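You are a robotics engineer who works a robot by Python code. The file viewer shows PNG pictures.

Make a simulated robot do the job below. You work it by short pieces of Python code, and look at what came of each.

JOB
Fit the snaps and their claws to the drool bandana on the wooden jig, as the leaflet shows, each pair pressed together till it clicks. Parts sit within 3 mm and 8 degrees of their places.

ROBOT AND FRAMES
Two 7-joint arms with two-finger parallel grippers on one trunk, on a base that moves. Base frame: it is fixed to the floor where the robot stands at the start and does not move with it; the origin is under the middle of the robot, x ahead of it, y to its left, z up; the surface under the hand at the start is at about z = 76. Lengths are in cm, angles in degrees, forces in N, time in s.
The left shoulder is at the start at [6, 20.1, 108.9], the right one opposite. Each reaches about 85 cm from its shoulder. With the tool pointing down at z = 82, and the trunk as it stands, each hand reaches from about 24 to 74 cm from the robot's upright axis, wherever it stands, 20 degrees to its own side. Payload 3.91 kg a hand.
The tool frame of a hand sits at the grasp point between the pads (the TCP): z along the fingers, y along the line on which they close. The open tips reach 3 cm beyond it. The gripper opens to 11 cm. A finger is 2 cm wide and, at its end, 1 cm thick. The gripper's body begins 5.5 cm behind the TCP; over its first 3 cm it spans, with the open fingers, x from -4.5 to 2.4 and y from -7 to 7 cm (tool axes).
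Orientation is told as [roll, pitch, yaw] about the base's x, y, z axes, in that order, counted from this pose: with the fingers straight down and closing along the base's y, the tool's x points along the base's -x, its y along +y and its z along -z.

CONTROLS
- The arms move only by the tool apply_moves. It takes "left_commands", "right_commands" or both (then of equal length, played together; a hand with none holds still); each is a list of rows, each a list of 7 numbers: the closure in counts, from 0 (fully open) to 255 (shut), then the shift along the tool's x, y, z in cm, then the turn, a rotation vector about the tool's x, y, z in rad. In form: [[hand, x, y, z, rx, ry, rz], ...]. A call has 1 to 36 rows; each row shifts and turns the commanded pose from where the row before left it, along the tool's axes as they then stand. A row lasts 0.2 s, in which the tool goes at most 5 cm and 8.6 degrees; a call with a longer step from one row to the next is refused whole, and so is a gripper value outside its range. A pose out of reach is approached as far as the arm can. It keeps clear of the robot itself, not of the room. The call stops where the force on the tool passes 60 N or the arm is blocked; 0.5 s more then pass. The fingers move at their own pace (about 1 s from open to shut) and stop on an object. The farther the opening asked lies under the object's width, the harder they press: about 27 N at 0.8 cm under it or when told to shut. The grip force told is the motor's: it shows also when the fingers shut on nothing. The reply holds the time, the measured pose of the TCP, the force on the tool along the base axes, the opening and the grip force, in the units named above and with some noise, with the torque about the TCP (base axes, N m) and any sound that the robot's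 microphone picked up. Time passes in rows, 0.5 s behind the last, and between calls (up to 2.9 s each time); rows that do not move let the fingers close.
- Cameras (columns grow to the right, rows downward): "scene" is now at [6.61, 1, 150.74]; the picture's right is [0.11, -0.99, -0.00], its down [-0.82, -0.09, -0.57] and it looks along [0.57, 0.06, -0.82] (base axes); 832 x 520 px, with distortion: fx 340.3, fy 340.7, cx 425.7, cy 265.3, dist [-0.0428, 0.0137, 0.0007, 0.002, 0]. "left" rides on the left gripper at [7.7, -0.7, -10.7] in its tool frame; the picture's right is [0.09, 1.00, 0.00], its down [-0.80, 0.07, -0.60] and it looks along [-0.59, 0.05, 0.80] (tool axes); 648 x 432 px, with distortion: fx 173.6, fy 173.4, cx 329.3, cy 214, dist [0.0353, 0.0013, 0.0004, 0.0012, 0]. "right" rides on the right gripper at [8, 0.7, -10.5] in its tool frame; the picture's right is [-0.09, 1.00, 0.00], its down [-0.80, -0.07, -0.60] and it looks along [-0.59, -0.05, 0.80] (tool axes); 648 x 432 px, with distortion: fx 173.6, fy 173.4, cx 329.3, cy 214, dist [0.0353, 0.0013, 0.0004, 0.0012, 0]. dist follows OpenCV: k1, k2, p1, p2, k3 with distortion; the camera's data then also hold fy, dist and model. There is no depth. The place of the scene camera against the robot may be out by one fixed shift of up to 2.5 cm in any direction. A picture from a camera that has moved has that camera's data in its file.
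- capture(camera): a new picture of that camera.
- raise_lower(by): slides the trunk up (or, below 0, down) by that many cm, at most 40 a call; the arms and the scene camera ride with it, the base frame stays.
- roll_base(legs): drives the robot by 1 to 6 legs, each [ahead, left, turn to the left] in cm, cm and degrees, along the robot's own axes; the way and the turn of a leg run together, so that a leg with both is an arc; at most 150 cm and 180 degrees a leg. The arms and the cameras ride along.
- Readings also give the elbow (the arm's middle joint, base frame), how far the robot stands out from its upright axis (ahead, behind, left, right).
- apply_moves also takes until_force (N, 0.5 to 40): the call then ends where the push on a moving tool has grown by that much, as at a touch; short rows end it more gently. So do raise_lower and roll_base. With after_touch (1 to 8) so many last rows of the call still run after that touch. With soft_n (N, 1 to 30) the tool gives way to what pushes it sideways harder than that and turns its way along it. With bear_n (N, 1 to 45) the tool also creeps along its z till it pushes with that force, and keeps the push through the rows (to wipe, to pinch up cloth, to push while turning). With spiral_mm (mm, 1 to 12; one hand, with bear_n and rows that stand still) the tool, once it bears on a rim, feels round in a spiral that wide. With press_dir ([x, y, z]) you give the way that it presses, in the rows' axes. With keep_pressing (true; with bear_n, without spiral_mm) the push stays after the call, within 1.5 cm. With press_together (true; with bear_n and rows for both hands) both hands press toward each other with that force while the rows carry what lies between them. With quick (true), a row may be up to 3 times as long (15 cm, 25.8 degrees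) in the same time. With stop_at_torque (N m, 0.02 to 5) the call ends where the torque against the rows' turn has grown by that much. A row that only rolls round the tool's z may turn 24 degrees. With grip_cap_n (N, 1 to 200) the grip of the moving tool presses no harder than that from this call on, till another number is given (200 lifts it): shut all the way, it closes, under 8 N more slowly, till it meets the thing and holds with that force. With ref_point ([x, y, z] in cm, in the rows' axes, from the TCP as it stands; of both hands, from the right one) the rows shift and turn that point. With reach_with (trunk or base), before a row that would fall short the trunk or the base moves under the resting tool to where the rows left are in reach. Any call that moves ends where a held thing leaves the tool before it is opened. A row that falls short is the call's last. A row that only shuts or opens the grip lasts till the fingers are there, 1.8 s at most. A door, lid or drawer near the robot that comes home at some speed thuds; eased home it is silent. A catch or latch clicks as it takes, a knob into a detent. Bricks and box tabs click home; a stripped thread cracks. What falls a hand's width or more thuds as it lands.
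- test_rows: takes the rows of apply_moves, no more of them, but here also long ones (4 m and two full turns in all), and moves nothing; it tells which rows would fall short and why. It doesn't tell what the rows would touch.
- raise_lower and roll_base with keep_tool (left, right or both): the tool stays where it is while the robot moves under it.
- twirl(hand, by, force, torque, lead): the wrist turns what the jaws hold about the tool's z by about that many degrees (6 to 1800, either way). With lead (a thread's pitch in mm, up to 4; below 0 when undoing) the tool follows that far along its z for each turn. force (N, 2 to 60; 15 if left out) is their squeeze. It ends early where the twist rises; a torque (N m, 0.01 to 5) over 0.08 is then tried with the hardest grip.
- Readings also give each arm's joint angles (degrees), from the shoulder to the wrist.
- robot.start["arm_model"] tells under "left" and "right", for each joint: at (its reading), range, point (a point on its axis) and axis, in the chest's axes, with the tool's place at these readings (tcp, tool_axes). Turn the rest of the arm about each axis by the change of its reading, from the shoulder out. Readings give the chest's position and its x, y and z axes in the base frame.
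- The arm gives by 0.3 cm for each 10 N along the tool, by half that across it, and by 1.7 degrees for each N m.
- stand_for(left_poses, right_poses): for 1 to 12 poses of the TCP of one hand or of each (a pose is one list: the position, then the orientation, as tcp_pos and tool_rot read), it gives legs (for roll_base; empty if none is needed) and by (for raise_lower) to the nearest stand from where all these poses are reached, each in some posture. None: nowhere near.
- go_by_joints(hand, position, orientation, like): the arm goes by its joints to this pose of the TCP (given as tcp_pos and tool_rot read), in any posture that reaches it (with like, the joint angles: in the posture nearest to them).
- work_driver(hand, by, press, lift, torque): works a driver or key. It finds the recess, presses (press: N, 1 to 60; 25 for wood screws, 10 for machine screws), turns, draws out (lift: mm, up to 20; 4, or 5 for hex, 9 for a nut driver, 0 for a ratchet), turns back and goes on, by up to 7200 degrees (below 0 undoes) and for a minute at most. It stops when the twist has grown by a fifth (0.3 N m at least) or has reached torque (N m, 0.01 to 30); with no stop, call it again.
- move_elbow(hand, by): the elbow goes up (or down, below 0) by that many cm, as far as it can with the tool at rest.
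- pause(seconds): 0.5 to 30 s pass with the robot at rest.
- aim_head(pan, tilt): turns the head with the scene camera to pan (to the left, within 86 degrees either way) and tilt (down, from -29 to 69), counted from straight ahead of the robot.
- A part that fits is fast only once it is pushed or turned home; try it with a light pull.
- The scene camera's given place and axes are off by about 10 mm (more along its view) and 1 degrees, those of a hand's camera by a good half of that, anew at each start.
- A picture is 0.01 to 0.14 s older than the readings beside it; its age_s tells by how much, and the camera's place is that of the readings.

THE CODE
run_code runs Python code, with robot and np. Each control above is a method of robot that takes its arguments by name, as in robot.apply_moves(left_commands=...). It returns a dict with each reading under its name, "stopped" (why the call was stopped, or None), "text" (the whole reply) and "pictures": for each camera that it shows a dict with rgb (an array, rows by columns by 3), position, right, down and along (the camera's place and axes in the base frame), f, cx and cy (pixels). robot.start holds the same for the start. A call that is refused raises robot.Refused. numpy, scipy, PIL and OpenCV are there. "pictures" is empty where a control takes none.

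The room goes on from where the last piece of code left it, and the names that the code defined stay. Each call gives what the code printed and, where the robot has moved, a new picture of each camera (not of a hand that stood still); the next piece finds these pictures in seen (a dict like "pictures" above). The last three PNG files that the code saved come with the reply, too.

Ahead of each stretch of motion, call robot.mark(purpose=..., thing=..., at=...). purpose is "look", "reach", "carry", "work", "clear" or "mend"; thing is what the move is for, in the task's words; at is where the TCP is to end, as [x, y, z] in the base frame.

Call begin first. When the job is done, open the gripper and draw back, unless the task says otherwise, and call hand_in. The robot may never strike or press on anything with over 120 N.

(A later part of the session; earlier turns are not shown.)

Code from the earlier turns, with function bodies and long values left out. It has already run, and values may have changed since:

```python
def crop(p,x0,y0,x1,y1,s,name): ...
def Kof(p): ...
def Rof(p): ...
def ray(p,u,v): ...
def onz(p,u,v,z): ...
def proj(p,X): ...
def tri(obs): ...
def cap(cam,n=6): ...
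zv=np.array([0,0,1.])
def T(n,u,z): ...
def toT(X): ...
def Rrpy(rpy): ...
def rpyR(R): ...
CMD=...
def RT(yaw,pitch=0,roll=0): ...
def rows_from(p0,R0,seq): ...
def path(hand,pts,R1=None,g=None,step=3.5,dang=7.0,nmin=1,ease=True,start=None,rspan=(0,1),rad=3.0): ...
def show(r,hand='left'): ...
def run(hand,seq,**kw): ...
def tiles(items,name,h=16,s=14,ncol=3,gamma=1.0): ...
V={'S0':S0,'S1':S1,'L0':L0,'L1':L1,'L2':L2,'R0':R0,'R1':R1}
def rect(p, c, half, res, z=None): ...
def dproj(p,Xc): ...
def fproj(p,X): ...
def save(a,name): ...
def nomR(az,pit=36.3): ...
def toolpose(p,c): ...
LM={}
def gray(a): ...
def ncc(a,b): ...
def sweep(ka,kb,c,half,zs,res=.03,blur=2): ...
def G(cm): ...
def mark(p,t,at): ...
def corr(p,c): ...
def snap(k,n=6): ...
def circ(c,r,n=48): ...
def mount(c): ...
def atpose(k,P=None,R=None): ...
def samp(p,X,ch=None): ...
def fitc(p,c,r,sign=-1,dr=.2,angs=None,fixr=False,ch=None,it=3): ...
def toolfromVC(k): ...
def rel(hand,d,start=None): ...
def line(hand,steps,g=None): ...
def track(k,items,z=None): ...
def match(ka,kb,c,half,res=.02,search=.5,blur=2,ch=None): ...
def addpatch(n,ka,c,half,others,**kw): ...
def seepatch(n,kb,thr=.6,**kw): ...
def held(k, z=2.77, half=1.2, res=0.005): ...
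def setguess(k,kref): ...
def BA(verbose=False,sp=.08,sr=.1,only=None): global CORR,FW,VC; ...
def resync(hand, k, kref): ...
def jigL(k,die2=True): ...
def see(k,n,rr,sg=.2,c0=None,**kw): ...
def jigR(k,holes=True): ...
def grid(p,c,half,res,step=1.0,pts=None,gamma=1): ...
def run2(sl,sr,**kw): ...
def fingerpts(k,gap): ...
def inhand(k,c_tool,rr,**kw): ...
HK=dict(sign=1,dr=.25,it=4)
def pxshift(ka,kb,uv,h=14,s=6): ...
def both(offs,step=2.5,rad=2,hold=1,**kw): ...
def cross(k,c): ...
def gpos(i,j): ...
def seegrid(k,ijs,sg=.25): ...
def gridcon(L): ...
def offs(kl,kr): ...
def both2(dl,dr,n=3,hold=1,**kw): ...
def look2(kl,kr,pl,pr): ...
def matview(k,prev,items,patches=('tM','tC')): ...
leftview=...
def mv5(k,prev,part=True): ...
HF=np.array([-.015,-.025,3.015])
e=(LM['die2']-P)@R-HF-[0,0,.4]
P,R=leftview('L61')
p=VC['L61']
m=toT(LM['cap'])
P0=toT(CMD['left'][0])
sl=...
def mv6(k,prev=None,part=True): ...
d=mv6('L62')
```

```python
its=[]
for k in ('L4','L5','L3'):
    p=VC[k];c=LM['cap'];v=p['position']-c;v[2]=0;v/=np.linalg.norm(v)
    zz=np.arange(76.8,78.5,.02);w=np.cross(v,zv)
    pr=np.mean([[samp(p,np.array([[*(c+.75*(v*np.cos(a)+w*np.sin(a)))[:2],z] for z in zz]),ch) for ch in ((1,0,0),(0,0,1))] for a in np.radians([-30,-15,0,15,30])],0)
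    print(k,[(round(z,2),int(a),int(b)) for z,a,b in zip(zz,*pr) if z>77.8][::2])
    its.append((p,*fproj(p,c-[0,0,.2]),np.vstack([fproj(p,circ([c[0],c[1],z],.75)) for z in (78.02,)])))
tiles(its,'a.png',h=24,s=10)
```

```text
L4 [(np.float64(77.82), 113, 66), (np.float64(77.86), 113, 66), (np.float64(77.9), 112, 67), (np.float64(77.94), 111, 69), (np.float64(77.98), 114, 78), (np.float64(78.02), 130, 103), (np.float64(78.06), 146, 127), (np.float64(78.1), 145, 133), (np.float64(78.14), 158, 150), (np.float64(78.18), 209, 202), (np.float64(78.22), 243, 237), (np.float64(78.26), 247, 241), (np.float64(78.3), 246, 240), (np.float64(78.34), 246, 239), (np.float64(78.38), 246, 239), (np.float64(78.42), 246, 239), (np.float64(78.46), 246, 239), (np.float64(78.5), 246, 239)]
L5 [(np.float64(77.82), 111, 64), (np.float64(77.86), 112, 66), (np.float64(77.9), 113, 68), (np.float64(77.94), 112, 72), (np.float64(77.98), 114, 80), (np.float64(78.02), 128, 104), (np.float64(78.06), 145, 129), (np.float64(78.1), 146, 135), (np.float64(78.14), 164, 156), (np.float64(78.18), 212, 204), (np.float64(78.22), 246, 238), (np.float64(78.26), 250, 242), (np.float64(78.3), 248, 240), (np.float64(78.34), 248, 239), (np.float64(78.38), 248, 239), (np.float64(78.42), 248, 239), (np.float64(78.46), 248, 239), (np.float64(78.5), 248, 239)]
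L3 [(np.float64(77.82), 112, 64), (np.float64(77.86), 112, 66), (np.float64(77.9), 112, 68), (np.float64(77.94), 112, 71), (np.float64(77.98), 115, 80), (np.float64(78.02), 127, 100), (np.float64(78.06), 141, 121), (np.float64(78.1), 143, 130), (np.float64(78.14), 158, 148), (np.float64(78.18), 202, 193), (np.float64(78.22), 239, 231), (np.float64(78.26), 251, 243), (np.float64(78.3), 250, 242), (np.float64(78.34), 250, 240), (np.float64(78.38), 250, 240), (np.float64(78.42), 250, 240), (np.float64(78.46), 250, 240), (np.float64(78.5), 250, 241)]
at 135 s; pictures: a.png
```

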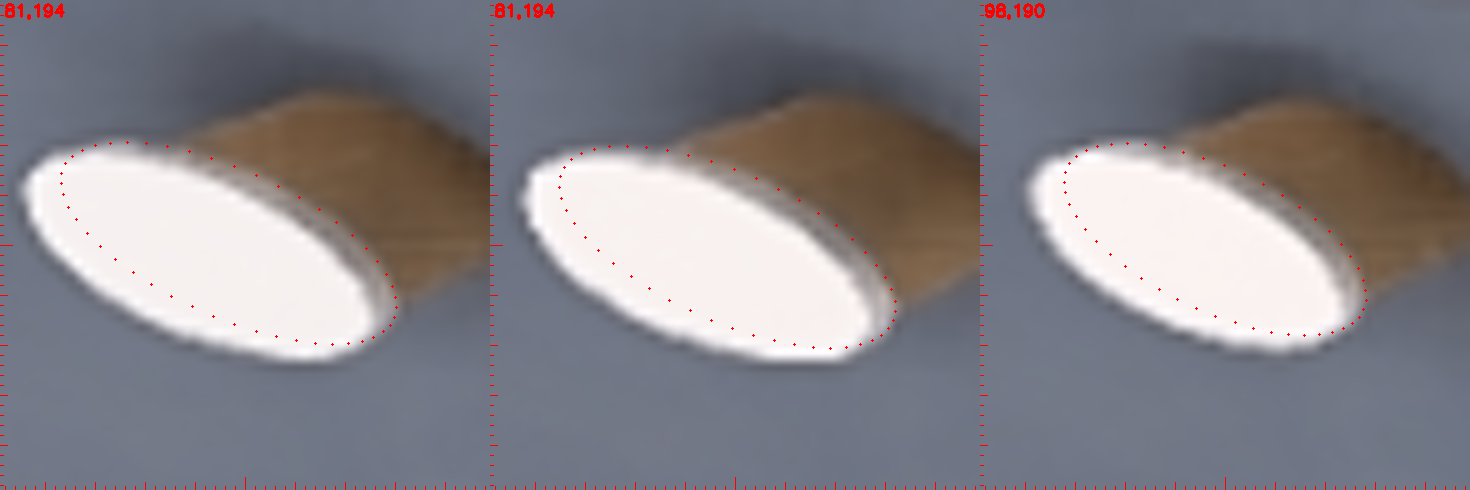

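```python
dz=d[2]-2.85
r=run('left',line('left',[(d[0]*.8,d[1]+.02,dz*.45),(0,0,dz*.35),(0,0,dz*.2),(0,0,0),(0,0,0)]))
d=mv6('L63','L62')
if abs(d[2]-2.845)>.025 or np.abs(d[:2]+[0,.02]).max()>.08:
    r=run('left',line('left',[(d[0]*.7,(d[1]+.02)*.7,d[2]-2.85),(0,0,0)]))
    d=mv6('L64','L63')
if abs(d[2]-2.84)<.045:
    r=run('left',line('left',[(0,0,0)],g=255),grip_cap_n=14)
    d=mv6('L65','L63',False)
    print(inhand('L65',(0,0,d[2]),.75,angs=np.r_[-50:51:5,130:231:5],dr=.15))
    tiles([(V['L63'],332,205),(V['L65'],332,205)],'a.png',h=24,s=14,ncol=2,gamma=1)
```

```text
t 135.8 stopped: None |T [ 50.409 -12.106  81.06 ] rot [0.   0.2  0.26] F [-0.9, 0.0, -0.6] tq [-0.01, -0.01, -0.01] gap 2.28 gf 0.1
    left_mean force : [-0.34, -0.12, -0.33]
    right_mean force : [-0.15, 0.16, -0.26]
    left joints allow a turn about the tool's z of : [250.0, -130.0]
   cmd T [ 50.47  -12.334  81.307]
L63 tool by cam [ 50.314 -12.172  81.004] [0.057 0.049 0.247]
   p4 [-0.074 -0.176] 0.409 0.027
   cap [-0.076 -0.124] 0.765 0.018
   L63 pegM [-0.07  -0.142] 0.314 0.008
   tM L63 [-0.065 -0.133] 0.96
   tC L63 [-0.059 -0.133] 0.97
L63 n 5 rms 0.06 [ 0.059 -0.023  0.042 -0.029 -0.025  0.052] []
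BA 3.3s
[ 0.026 -0.147  2.865]
t 136.3 stopped: None |T [ 50.346 -12.284  80.96 ] rot [0.   0.2  0.26] F [0.2, 0.7, -0.7] tq [-0.01, 0.04, 0.03] gap 2.28 gf 0.1
    left joints allow a turn about the tool's z of : [250.0, -130.0]
   cmd T [ 50.452 -12.423  81.292]
L64 tool by cam [ 50.508 -12.224  80.989] [0.01  0.007 0.38 ]
   p4 [-0.103 -0.028] 0.419 0.023
   cap [-0.129 -0.01 ] 0.765 0.019
   L64 pegM [-0.115 -0.019] 0.316 0.009
   tM L64 [-0.107 -0.005] 0.97
   tC L64 [-0.109 -0.002] 0.97
L64 n 5 rms 0.06 [-0.038 -0.023  0.056  0.008  0.001 -0.029] []
BA 2.8s
[ 0.119 -0.066  2.862]
t 137.6 stopped: None |T [ 50.429 -12.194  81.15 ] rot [ 0.2   0.1  -0.24] F [0.1, 0.3, -0.2] tq [0.02, 0.01, -0.01] gap 1.37 gf 13.2
    left_mean force : [-0.11, -0.14, 0.02]
    right_mean force : [-0.13, -0.05, 0.05]
    left joints allow a turn about the tool's z of : [250.0, -130.0]
   cmd T [ 50.452 -12.423  81.292]
L65 tool by cam [ 50.474 -12.143  80.998] [ 0.293 -0.109 -0.145]
   p4 [-0.278 -0.171] 0.408 0.021
   L65 pegM [-0.151 -0.045] 0.32 0.009
   tM L65 [-0.132 -0.05 ] 0.97
   tC L65 [-0.045 -0.024] 0.97
L65 n 4 rms 0.06 [-0.07  -0.095  0.044 -0.031  0.019 -0.012] []
BA 3.8s
[ 0.072 -0.071  2.856]
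(array([ 0.087, -0.034,  2.856]), np.float64(0.785), 0.016)
at 138 s; pictures: scene, left, a.png
```

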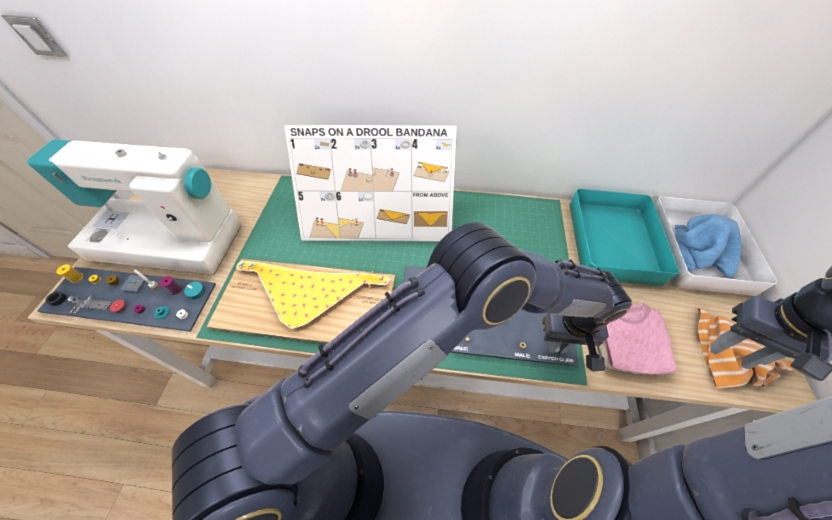

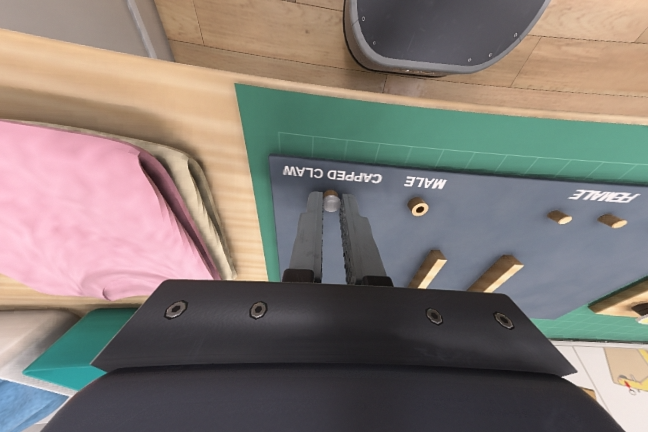

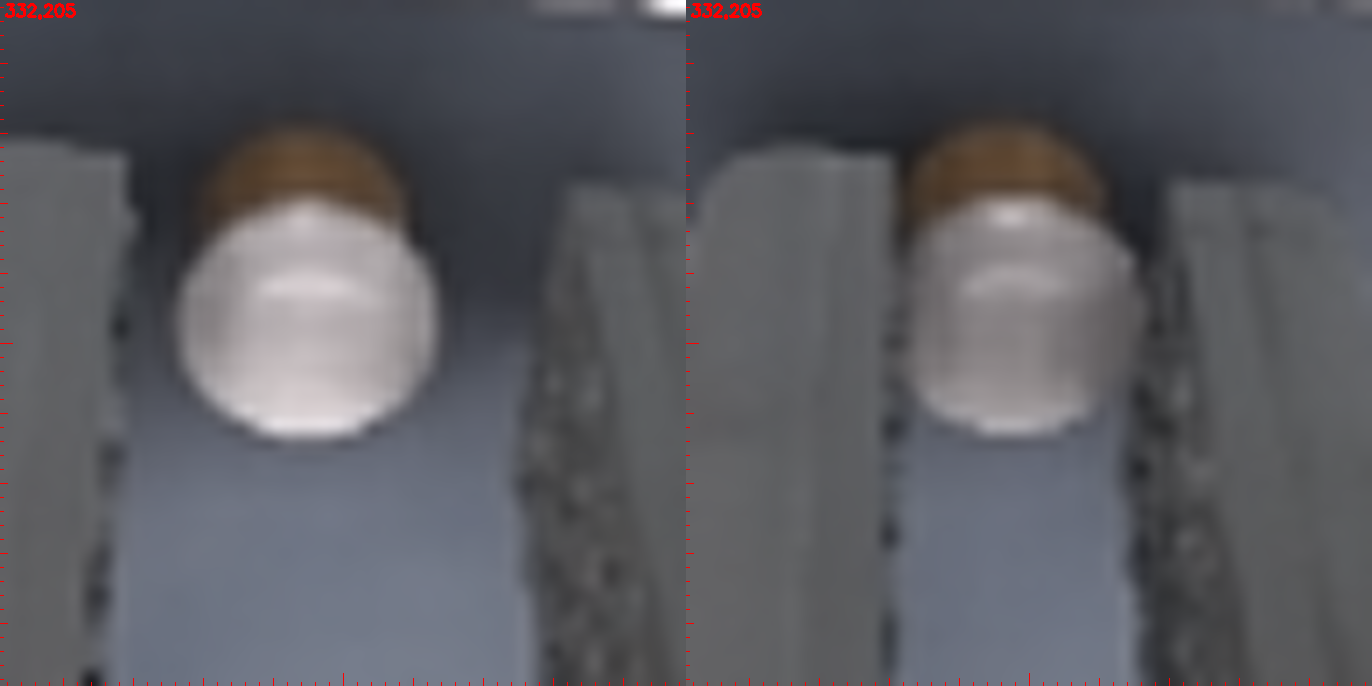

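```python
mark("carry","capped claw",LM['rim3']+[0,0,3.45])
r=run('left',line('left',[(0,0,-.2),(0,0,-.2),(0,0,0),(0,0,0)]))
d=mv6('L66','L65',False)
print(inhand('L66',(0,0,2.856),.75,angs=np.r_[-50:51:5,130:231:5],dr=.15),pxshift('L65','L66',(331,205),h=7,s=4))
tiles([(V['L65'],332,205),(V['L66'],332,205)],'a.png',h=24,s=14,ncol=2,gamma=1)
snap('R13');p=VC['R13'];tiles([(p,*fproj(p,LM['cap']))],'b.png',h=24,s=14,ncol=1)
```

```text
t 138.5 stopped: None |T [ 50.512 -12.247  81.53 ] rot [ 0.2   0.2  -0.24] F [-0.3, -0.6, -0.5] tq [-0.02, -0.01, 0.03] gap 1.37 gf 13.1
    left_mean force : [-0.31, -0.16, -0.23]
    right_mean force : [0.07, -0.19, -0.06]
    left joints allow a turn about the tool's z of : [250.0, -130.0]
   cmd T [ 50.452 -12.423  81.692]
L66 tool by cam [ 50.287 -12.397  81.553] [ 0.225 -0.079 -0.117]
   p4 [0.033 0.019] 0.416 0.019
   L66 pegM [0.035 0.014] 0.315 0.011
   tM L66 [0.04  0.025] 0.96
   tC L66 [0.039 0.014] 0.98
L66 n 4 rms 0.05 [ 0.109  0.093 -0.095  0.002 -0.01  -0.048] []
BA 4.2s
[ 0.024 -0.047  3.276]
(array([ 0.092, -0.023,  2.856]), np.float64(0.793), 0.016) (np.float64(0.0), np.float64(0.0), 0.99)
R13 tool by cam [ 45.015 -36.043  98.219] [  0.096  -0.003 -24.846]
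at 139 s; pictures: scene, left, a.png, b.png
```

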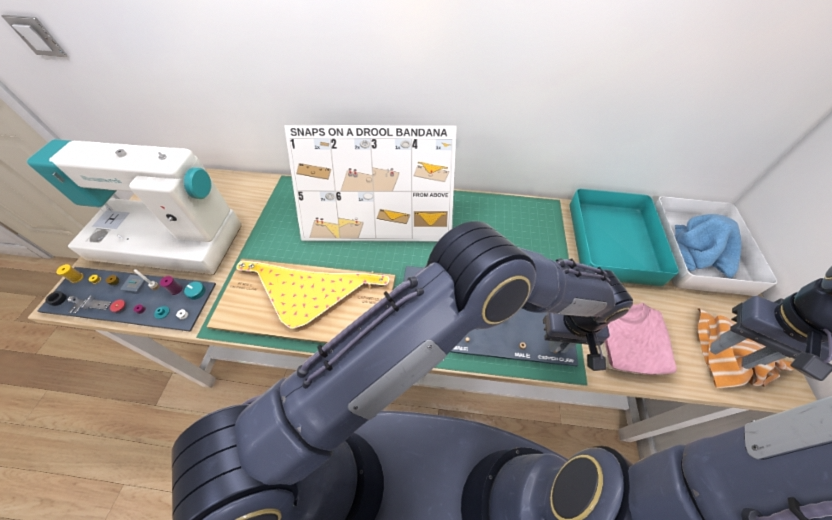

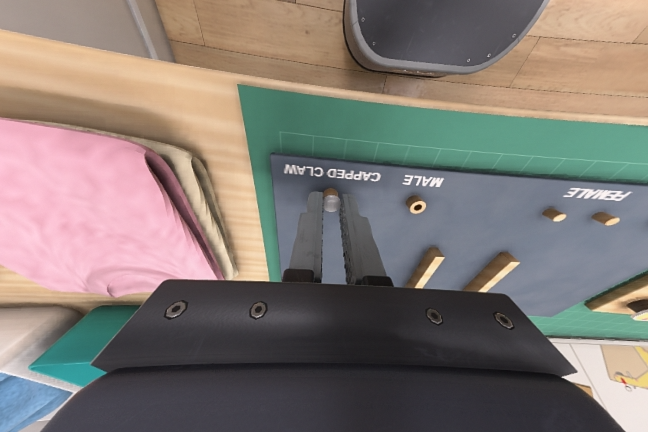

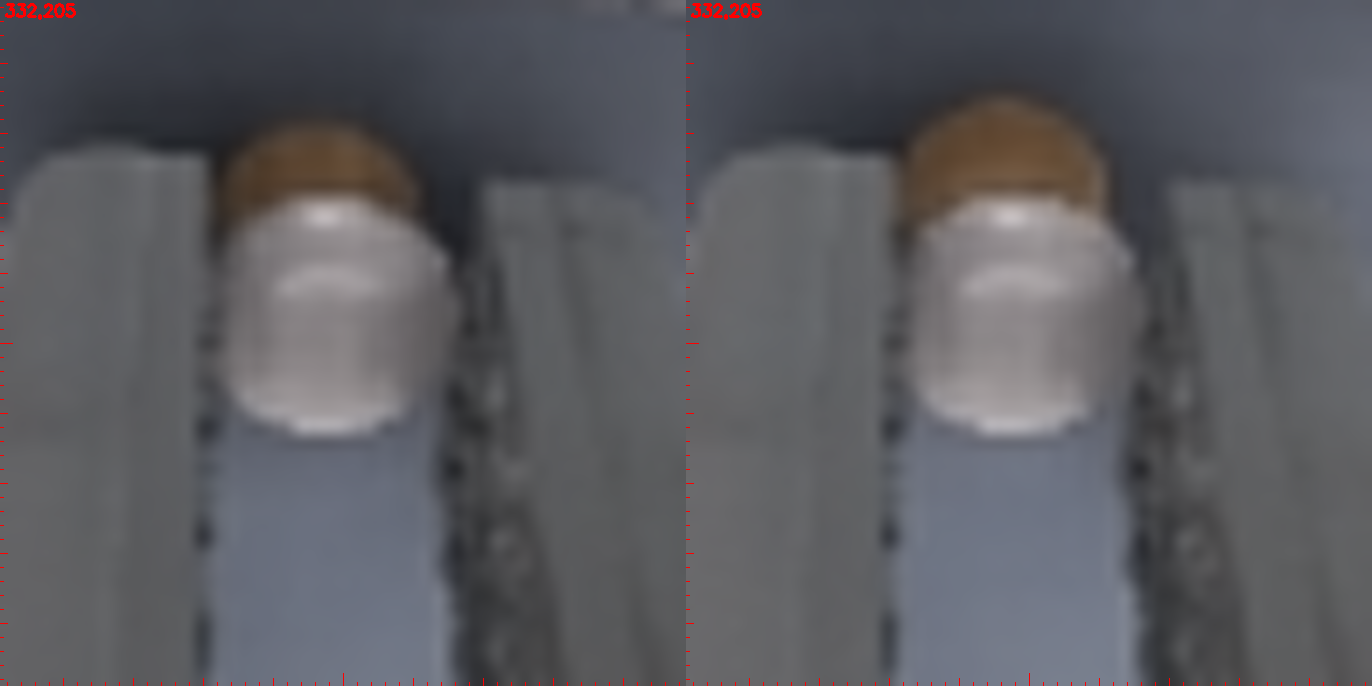

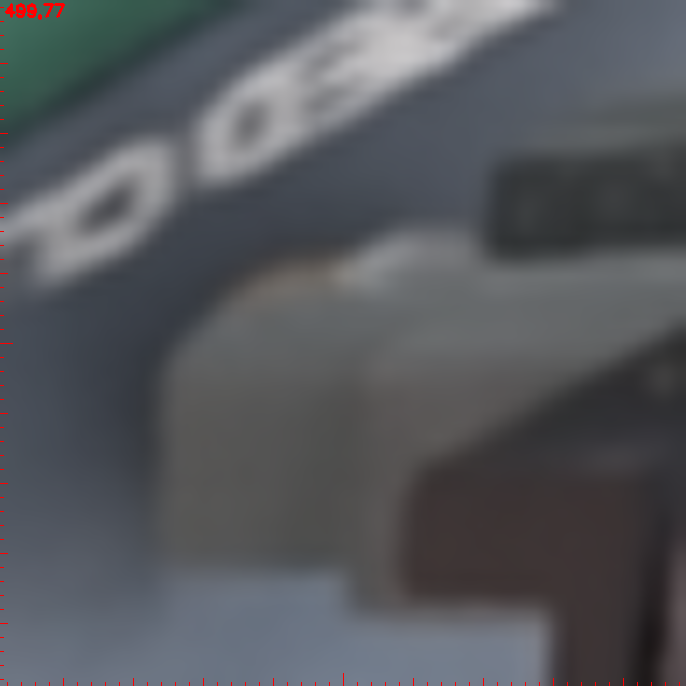

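```python
dd=toT(LM['rim3']);P0=toT(CMD['left'][0]);HC=np.array([.05,-.025,3.03])
seq=path('left',[T(P0[0],P0[1],86),T(dd[0],dd[1]-.1,86.5),T(dd[0],dd[1]-.1,84.0)],RT(0),step=3.2,rad=3)
r=run('left',seq+[seq[-1]]*2)
GR2=[(-1,-14),(-1,-10),(0,-17),(-1,-17),(-1,-8),(-4,-15),(-6,-15)]
for k in ('L23','L24','L26'): seegrid(k,GR2[3:],.3)
def rightview(k,prev=None):
    snap(k)
    if prev: setguess(k,prev)
    seegrid(k,GR2,.35)
    for n in ('txtR','txtR1','txtR2','txtR3'): seepatch(n,k,blur=3,thr=.85)
    BA(only=[k]);P,R=toolfromVC(k);e=(LM['rim3']-P)@R-HC-[0,0,.4];print('seat - cap',e);return e
e=rightview('L67')
c,ra,er=fitc(VC['L67'],LM['rim3']+[0,0,.4],.44,ch=(1,0,-1),**HK);print('hole3',toT(c-LM['rim3']),ra,er)
print(pxshift('L66','L67',(331,205),h=7,s=4))
tiles([(V['L66'],332,200),(V['L67'],332,200)],'a.png',h=32,s=11,ncol=2,gamma=1)
```

```text
t 142.6 stopped: None |T [63.414 29.967 83.8  ] rot [ 0.2   0.2  -0.24] F [-0.2, 0.4, 0.5] tq [-0.01, -0.01, -0.04] gap 1.37 gf 13.0
    left_mean force : [0.39, 0.01, 0.04]
    right_mean force : [-0.04, 0.11, 0.15]
    left joints allow a turn about the tool's z of : [220.0, -210.0]
   cmd T [63.38 29.7  84.  ]
   grid L23 [[-0.03, 0.08]]
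   grid L24 [[0.02, 0.11]]
   grid L26 [[-0.04, 0.09]]
L67 tool by cam [63.378 29.839 83.789] [ 0.289  0.035 -0.239]
   grid L67 [[-0.11, -0.1], [-0.19, -0.04], [-0.13, -0.04]]
   txtR L67 [-0.077 -0.062] 0.99
   txtR1 L67 [-0.077 -0.067] 0.99
   txtR2 L67 [-0.081 -0.057] 0.99
   txtR3 L67 [-0.075 -0.062] 0.99
L67 n 7 rms 0.08 [ 0.063  0.034  0.044 -0.002 -0.046  0.051] []
BA 4.4s
seat - cap [ 0.015 -0.1    1.826]
hole3 [0.037 0.041 0.4  ] 0.45498224634685874 0.009631872857844583
(np.float64(-0.4), np.float64(-3.2), 0.42)
at 143 s; pictures: scene, left, a.png
```

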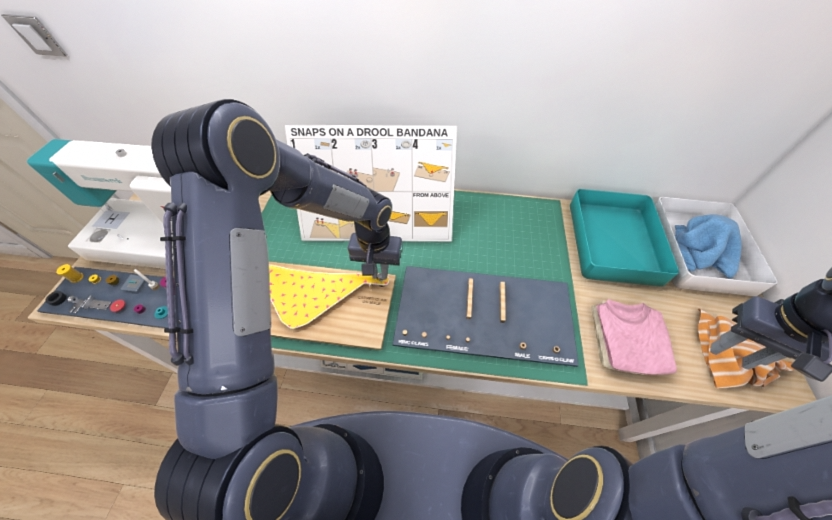

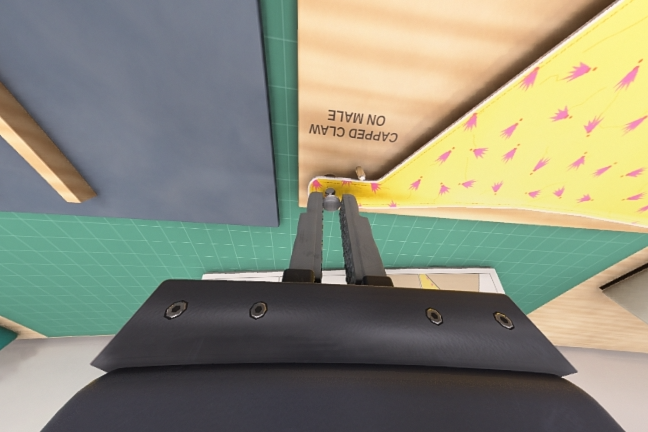

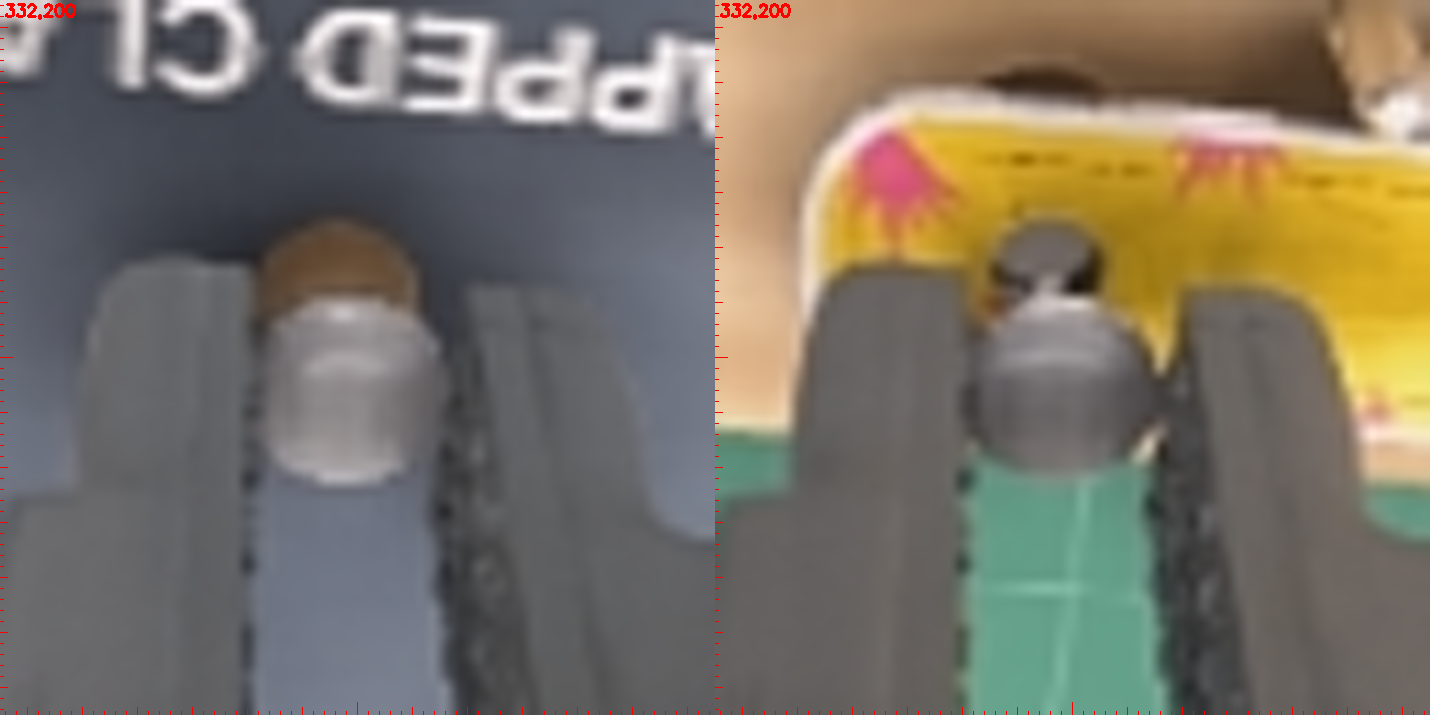

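```python
AIM=np.array([-.015,.02,0])
e=e+AIM;dz=e[2]-.75
r=run('left',line('left',[(e[0],e[1]*.6,dz*.45),(0,0,dz*.35),(0,0,dz*.2),(0,0,0),(0,0,0)]))
e=rightview('L68','L67')+AIM;print(e)
if np.abs(e[:2]).max()>.035:
    r=run('left',line('left',[(e[0]*.85,e[1]*.85,.08),(0,0,0),(0,0,0)]))
    e=rightview('L69','L68')+AIM;print(e)
k='L69' if 'L69' in V else 'L68'
tiles([(V['L68'],332,200),(V[k],332,200)],'a.png',h=32,s=11,ncol=2,gamma=1)
```

```text
t 143.7 stopped: None |T [63.275 29.946 82.79 ] rot [ 0.2   0.2  -0.24] F [0.3, -0.3, -0.7] tq [-0.01, 0.0, 0.0] gap 1.37 gf 12.9
    left_mean force : [0.4, 0.05, -0.48]
    right_mean force : [0.36, 0.05, 0.19]
    left joints allow a turn about the tool's z of : [220.0, -210.0]
   cmd T [63.38  29.652 82.924]
L68 tool by cam [63.287 29.778 82.802] [ 0.218 -0.065 -0.108]
   grid L68 [[0.06, 0.03], [0.04, 0.02]]
   txtR L68 [0.101 0.058] 0.98
   txtR1 L68 [0.097 0.052] 0.99
   txtR2 L68 [0.1   0.065] 0.98
   txtR3 L68 [0.101 0.058] 0.99
L68 n 6 rms 0.06 [ 0.037  0.01   0.02   0.006 -0.022 -0.047] []
BA 3.8s
seat - cap [-0.094  0.013  0.814]
[-0.109  0.033  0.814]
t 144.4 stopped: None |T [63.45  29.944 82.66 ] rot [ 0.2   0.2  -0.24] F [-0.3, -0.3, 0.0] tq [0.01, -0.02, 0.03] gap 1.37 gf 12.9
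    left_mean force : [0.13, 0.29, -0.71]
    right_mean force : [0.06, -0.35, 0.8]
    left joints allow a turn about the tool's z of : [220.0, -210.0]
   cmd T [63.473 29.68  82.844]
L69 tool by cam [63.397 29.87  82.816] [ 0.221  0.051 -0.178]
   grid L69 [[-0.01, -0.03], [-0.04, -0.03]]
   txtR L69 [-0.001 -0.024] 0.98
   txtR1 L69 [-0.004 -0.026] 0.99
   txtR2 L69 [-0.    -0.023] 0.98
   txtR3 L69 [-0.002 -0.024] 0.99
L69 n 6 rms 0.05 [ 0.015 -0.034 -0.026 -0.017 -0.004 -0.019] []
BA 3.8s
seat - cap [-0.007 -0.028  0.78 ]
[-0.022 -0.008  0.78 ]
at 144 s; pictures: scene, left, a.png
```

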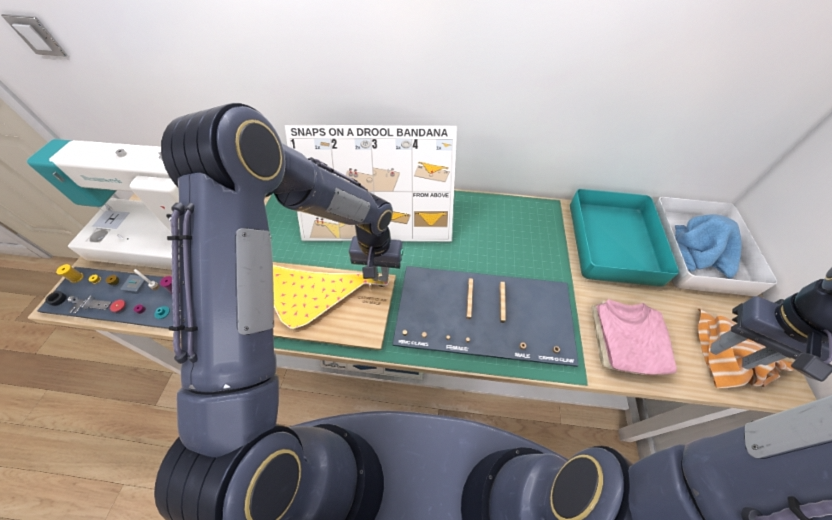

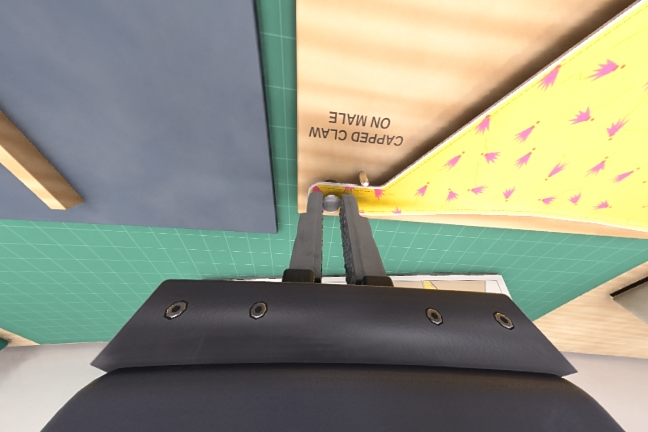

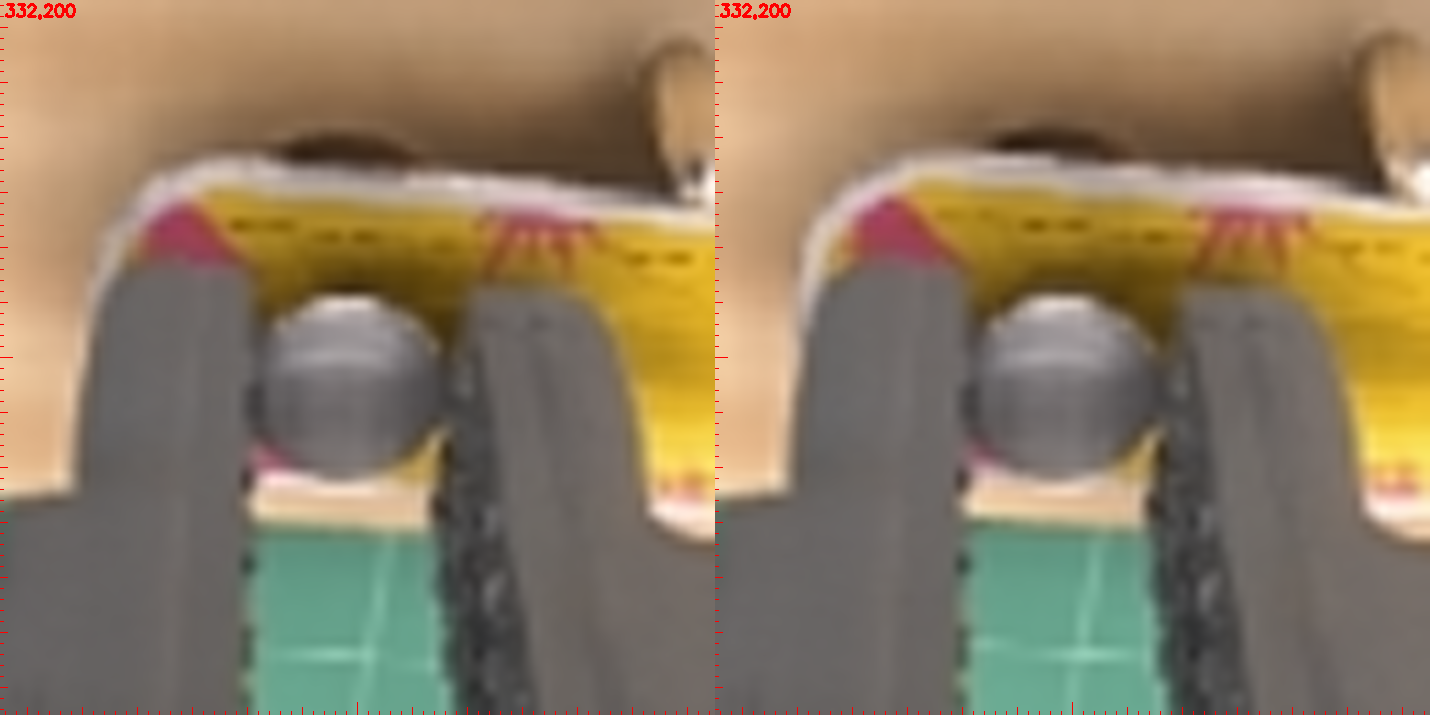

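```python
r=run('left',line('left',[(-.015,0,.14),(0,0,.12),(0,0,.08),(0,0,.08),(0,0,.08),(0,0,.07),(0,0,0),(0,0,0)]),until_force=3)
e=rightview('L70','L69')
if r['stopped']: resync('left','L70','L69')
print(pxshift('L69','L70',(331,203),h=6,s=4))
tiles([(V['L69'],332,200),(V['L70'],332,200)],'a.png',h=32,s=11,ncol=2,gamma=1)
```

```text
t 146.2 stopped: None |T [63.471 29.805 82.13 ] rot [ 0.2   0.2  -0.24] F [0.3, 0.1, -0.6] tq [-0.03, -0.02, -0.01] gap 1.37 gf 13.2
    left_mean force : [0.16, 0.03, -0.03]
    right_mean force : [-0.02, -0.09, -0.06]
    left joints allow a turn about the tool's z of : [220.0, -210.0]
   cmd T [63.488 29.68  82.274]
L70 tool by cam [63.57  29.763 82.159] [ 0.249  0.033 -0.156]
   grid L70 [[-0.1, 0.08], [-0.11, 0.07]]
   txtR L70 [-0.083  0.077] 0.96
   txtR1 L70 [-0.084  0.081] 0.99
   txtR2 L70 [-0.08  0.07] 0.97
   txtR3 L70 [-0.088  0.079] 0.99
L70 n 6 rms 0.06 [-0.042  0.009  0.037  0.015 -0.008 -0.04 ] []
BA 3.5s
seat - cap [0.1   0.044 0.186]
(np.float64(0.0), np.float64(0.0), 0.99)
at 146 s; pictures: scene, left, a.png
```

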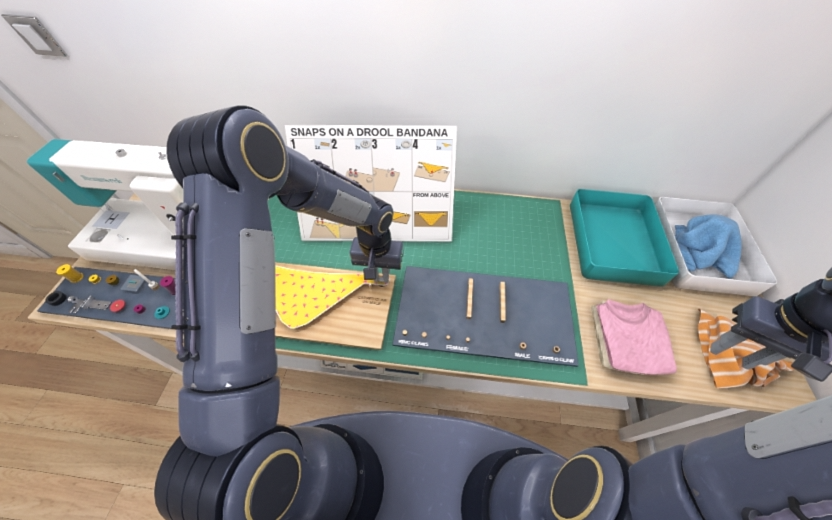

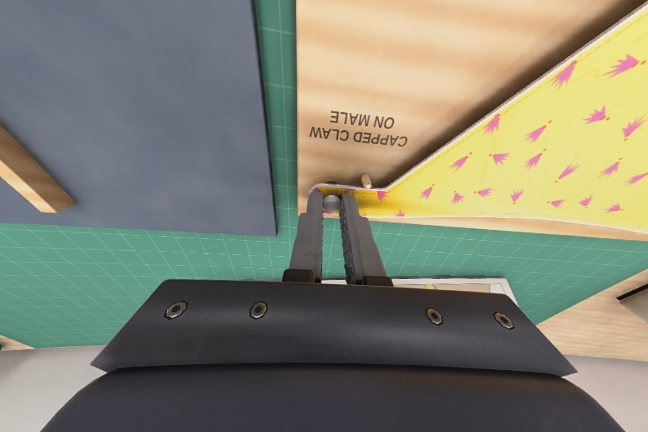

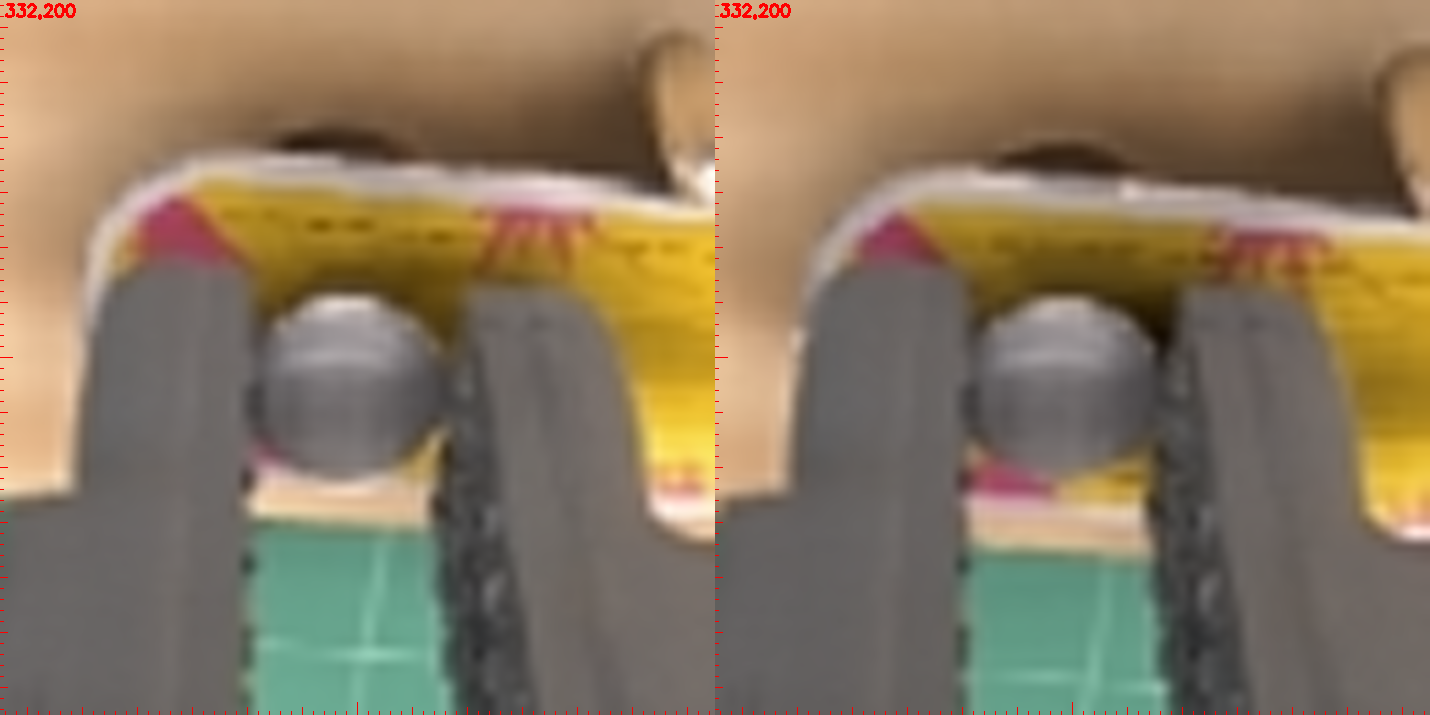

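```python
r=run('left',line('left',[(.085,.045,0),(0,0,0)]))
e=rightview('L71','L70')
if np.abs(e[:2]).max()<.06:
    mark("work","capped claw on the male snap",LM['rim3']+[0,0,3.4])
    r=run('left',line('left',[(e[0]*.5,e[1]*.5,.03)]+[(0,0,.06)]*9+[(0,0,0)]*2))
    e=rightview('L72');print(pxshift('L71','L72',(331,203),h=6,s=4))
    tiles([(V['L71'],332,200),(V['L72'],332,200)],'a.png',h=32,s=11,ncol=2,gamma=1)
```

```text
t 147.1 stopped: None |T [63.411 29.843 82.1  ] rot [ 0.2   0.2  -0.24] F [-0.1, 0.4, -0.4] tq [-0.01, -0.04, 0.02] gap 1.37 gf 13.3
    left joints allow a turn about the tool's z of : [220.0, -210.0]
   cmd T [63.403 29.725 82.274]
L71 tool by cam [63.521 29.851 82.194] [ 0.304 -0.072 -0.146]
   grid L71 [[0.01, 0.03], [-0.01, 0.04]]
   txtR L71 [-0.01   0.013] 0.96
   txtR1 L71 [-0.012  0.02 ] 0.99
   txtR2 L71 [-0.007  0.003] 0.97
   txtR3 L71 [-0.015  0.013] 0.99
L71 n 6 rms 0.05 [-0.061 -0.024 -0.03  -0.017  0.031 -0.044] []
BA 4.2s
seat - cap [0.035 0.002 0.146]
t 149.6 stopped: None |T [63.372 29.834 81.95 ] rot [ 0.2   0.   -0.04] F [1.5, -0.1, 5.9] tq [-0.03, -0.02, 0.06] gap 1.38 gf 13.4
    left_mean force : [1.14, -0.08, 5.7]
    right_mean force : [-0.09, 0.22, -0.37]
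    left joints allow a turn about the tool's z of : [220.0, -210.0]
    heard : snap
   cmd T [63.385 29.725 81.704]
L72 tool by cam [63.324 29.745 81.877] [ 0.166 -0.183 -0.15 ]
   grid L72 [[-0.17, -0.14], [-0.1, -0.18]]
   txtR L72 [-0.058 -0.103] 0.96
   txtR1 L72 [-0.063 -0.111] 0.98
   txtR2 L72 [-0.059 -0.094] 0.97
   txtR3 L72 [-0.057 -0.104] 0.99
L72 n 6 rms 0.11 [ 0.053  0.066  0.063  0.03  -0.041 -0.001] []
BA 6.0s
seat - cap [-0.047 -0.021 -0.067]
(np.float64(0.4), np.float64(0.2), 0.98)
at 150 s; pictures: scene, a.png
```

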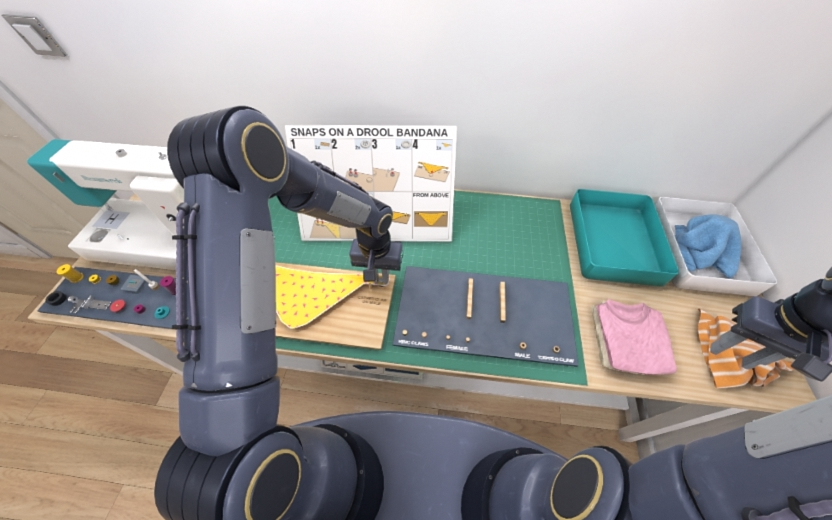

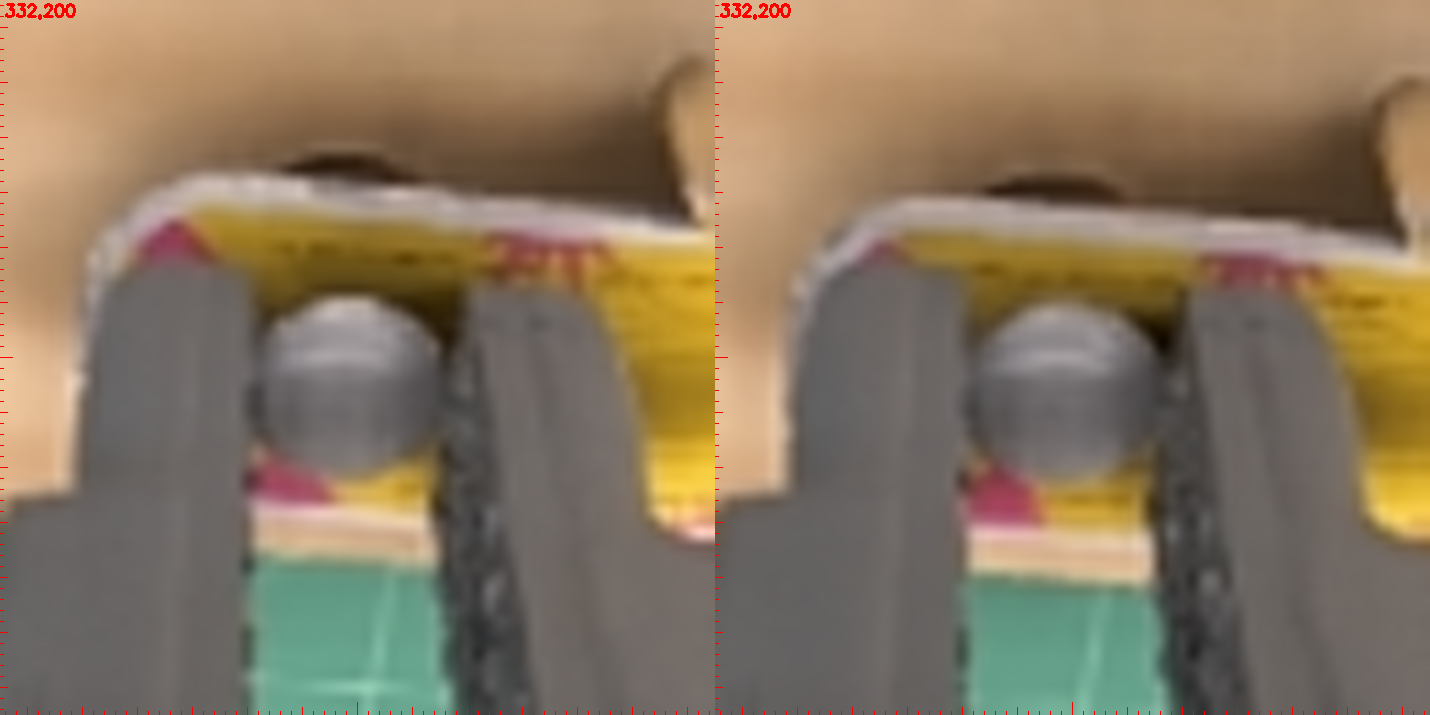

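```python
r=run('left',line('left',[(-.02,0,-.2),(0,0,-.2),(0,0,-.16),(0,0,0)]))
e=rightview('L73')
X=onz(VC['L72'],402,215,LM['rim3'][2]+.4);X2=onz(VC['L72'],382,198,LM['rim3'][2]+.4)
print('cap px',pxshift('L72','L73',(331,203),h=6,s=4),'cloth px',pxshift('L72','L73',(382,198),h=6,s=4),'if left lying:',fproj(VC['L73'],X2)-[382,198])
r=run('left',line('left',[(e[0]*.6,e[1]*.5,.02),(0,0,(e[2]+.14)/2),(0,0,(e[2]+.14)/2),(0,0,0),(0,0,0)]))
e=rightview('L74')
tiles([(V['L72'],350,200),(V['L73'],350,200),(V['L74'],350,200)],'a.png',h=42,s=6,ncol=3,gamma=1)
```

```text
t 150.6 stopped: None |T [63.422 29.979 82.26 ] rot [ 0.1   0.2  -0.04] F [-0.2, 0.6, 0.0] tq [-0.06, 0.0, 0.0] gap 1.38 gf 13.7
    left joints allow a turn about the tool's z of : [220.0, -210.0]
   cmd T [63.405 29.725 82.264]
L73 tool by cam [63.478 29.816 82.251] [ 0.211  0.011 -0.158]
   grid L73 [[0.06, -0.1], [0.03, -0.1]]
   txtR L73 [ 0.07  -0.095] 0.96
   txtR1 L73 [ 0.067 -0.095] 0.98
   txtR2 L73 [ 0.071 -0.096] 0.97
   txtR3 L73 [ 0.066 -0.095] 0.99
L73 n 6 rms 0.05 [-0.041  0.093  0.008  0.037  0.011 -0.019] []
BA 5.0s
seat - cap [-0.015 -0.1    0.243]
cap px (np.float64(0.0), np.float64(0.0), 0.99) cloth px (np.float64(-0.6), np.float64(-0.4), 0.99) if left lying: [-1.906 -2.454]
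t 151.9 stopped: None |T [63.396 29.911 81.85 ] rot [ 0.1   0.1  -0.04] F [0.9, -0.2, 2.4] tq [-0.02, 0.02, -0.01] gap 1.38 gf 13.6
    left_mean force : [0.14, -0.34, 2.09]
    right_mean force : [0.3, -0.17, -0.16]
    left joints allow a turn about the tool's z of : [220.0, -210.0]
   cmd T [63.414 29.675 81.861]
L74 tool by cam [63.43  29.86  81.936] [ 0.289 -0.091 -0.133]
   grid L74 [[-0.01, 0.05], [0.06, 0.05]]
   txtR L74 [0.043 0.035] 0.96
   txtR1 L74 [0.038 0.035] 0.98
   txtR2 L74 [0.044 0.036] 0.96
   txtR3 L74 [0.041 0.034] 0.99
L74 n 6 rms 0.11 [-0.042 -0.02   0.008 -0.015  0.014 -0.024] []
BA 4.2s
seat - cap [-0.033 -0.023 -0.073]
at 152 s; pictures: scene, a.png
```

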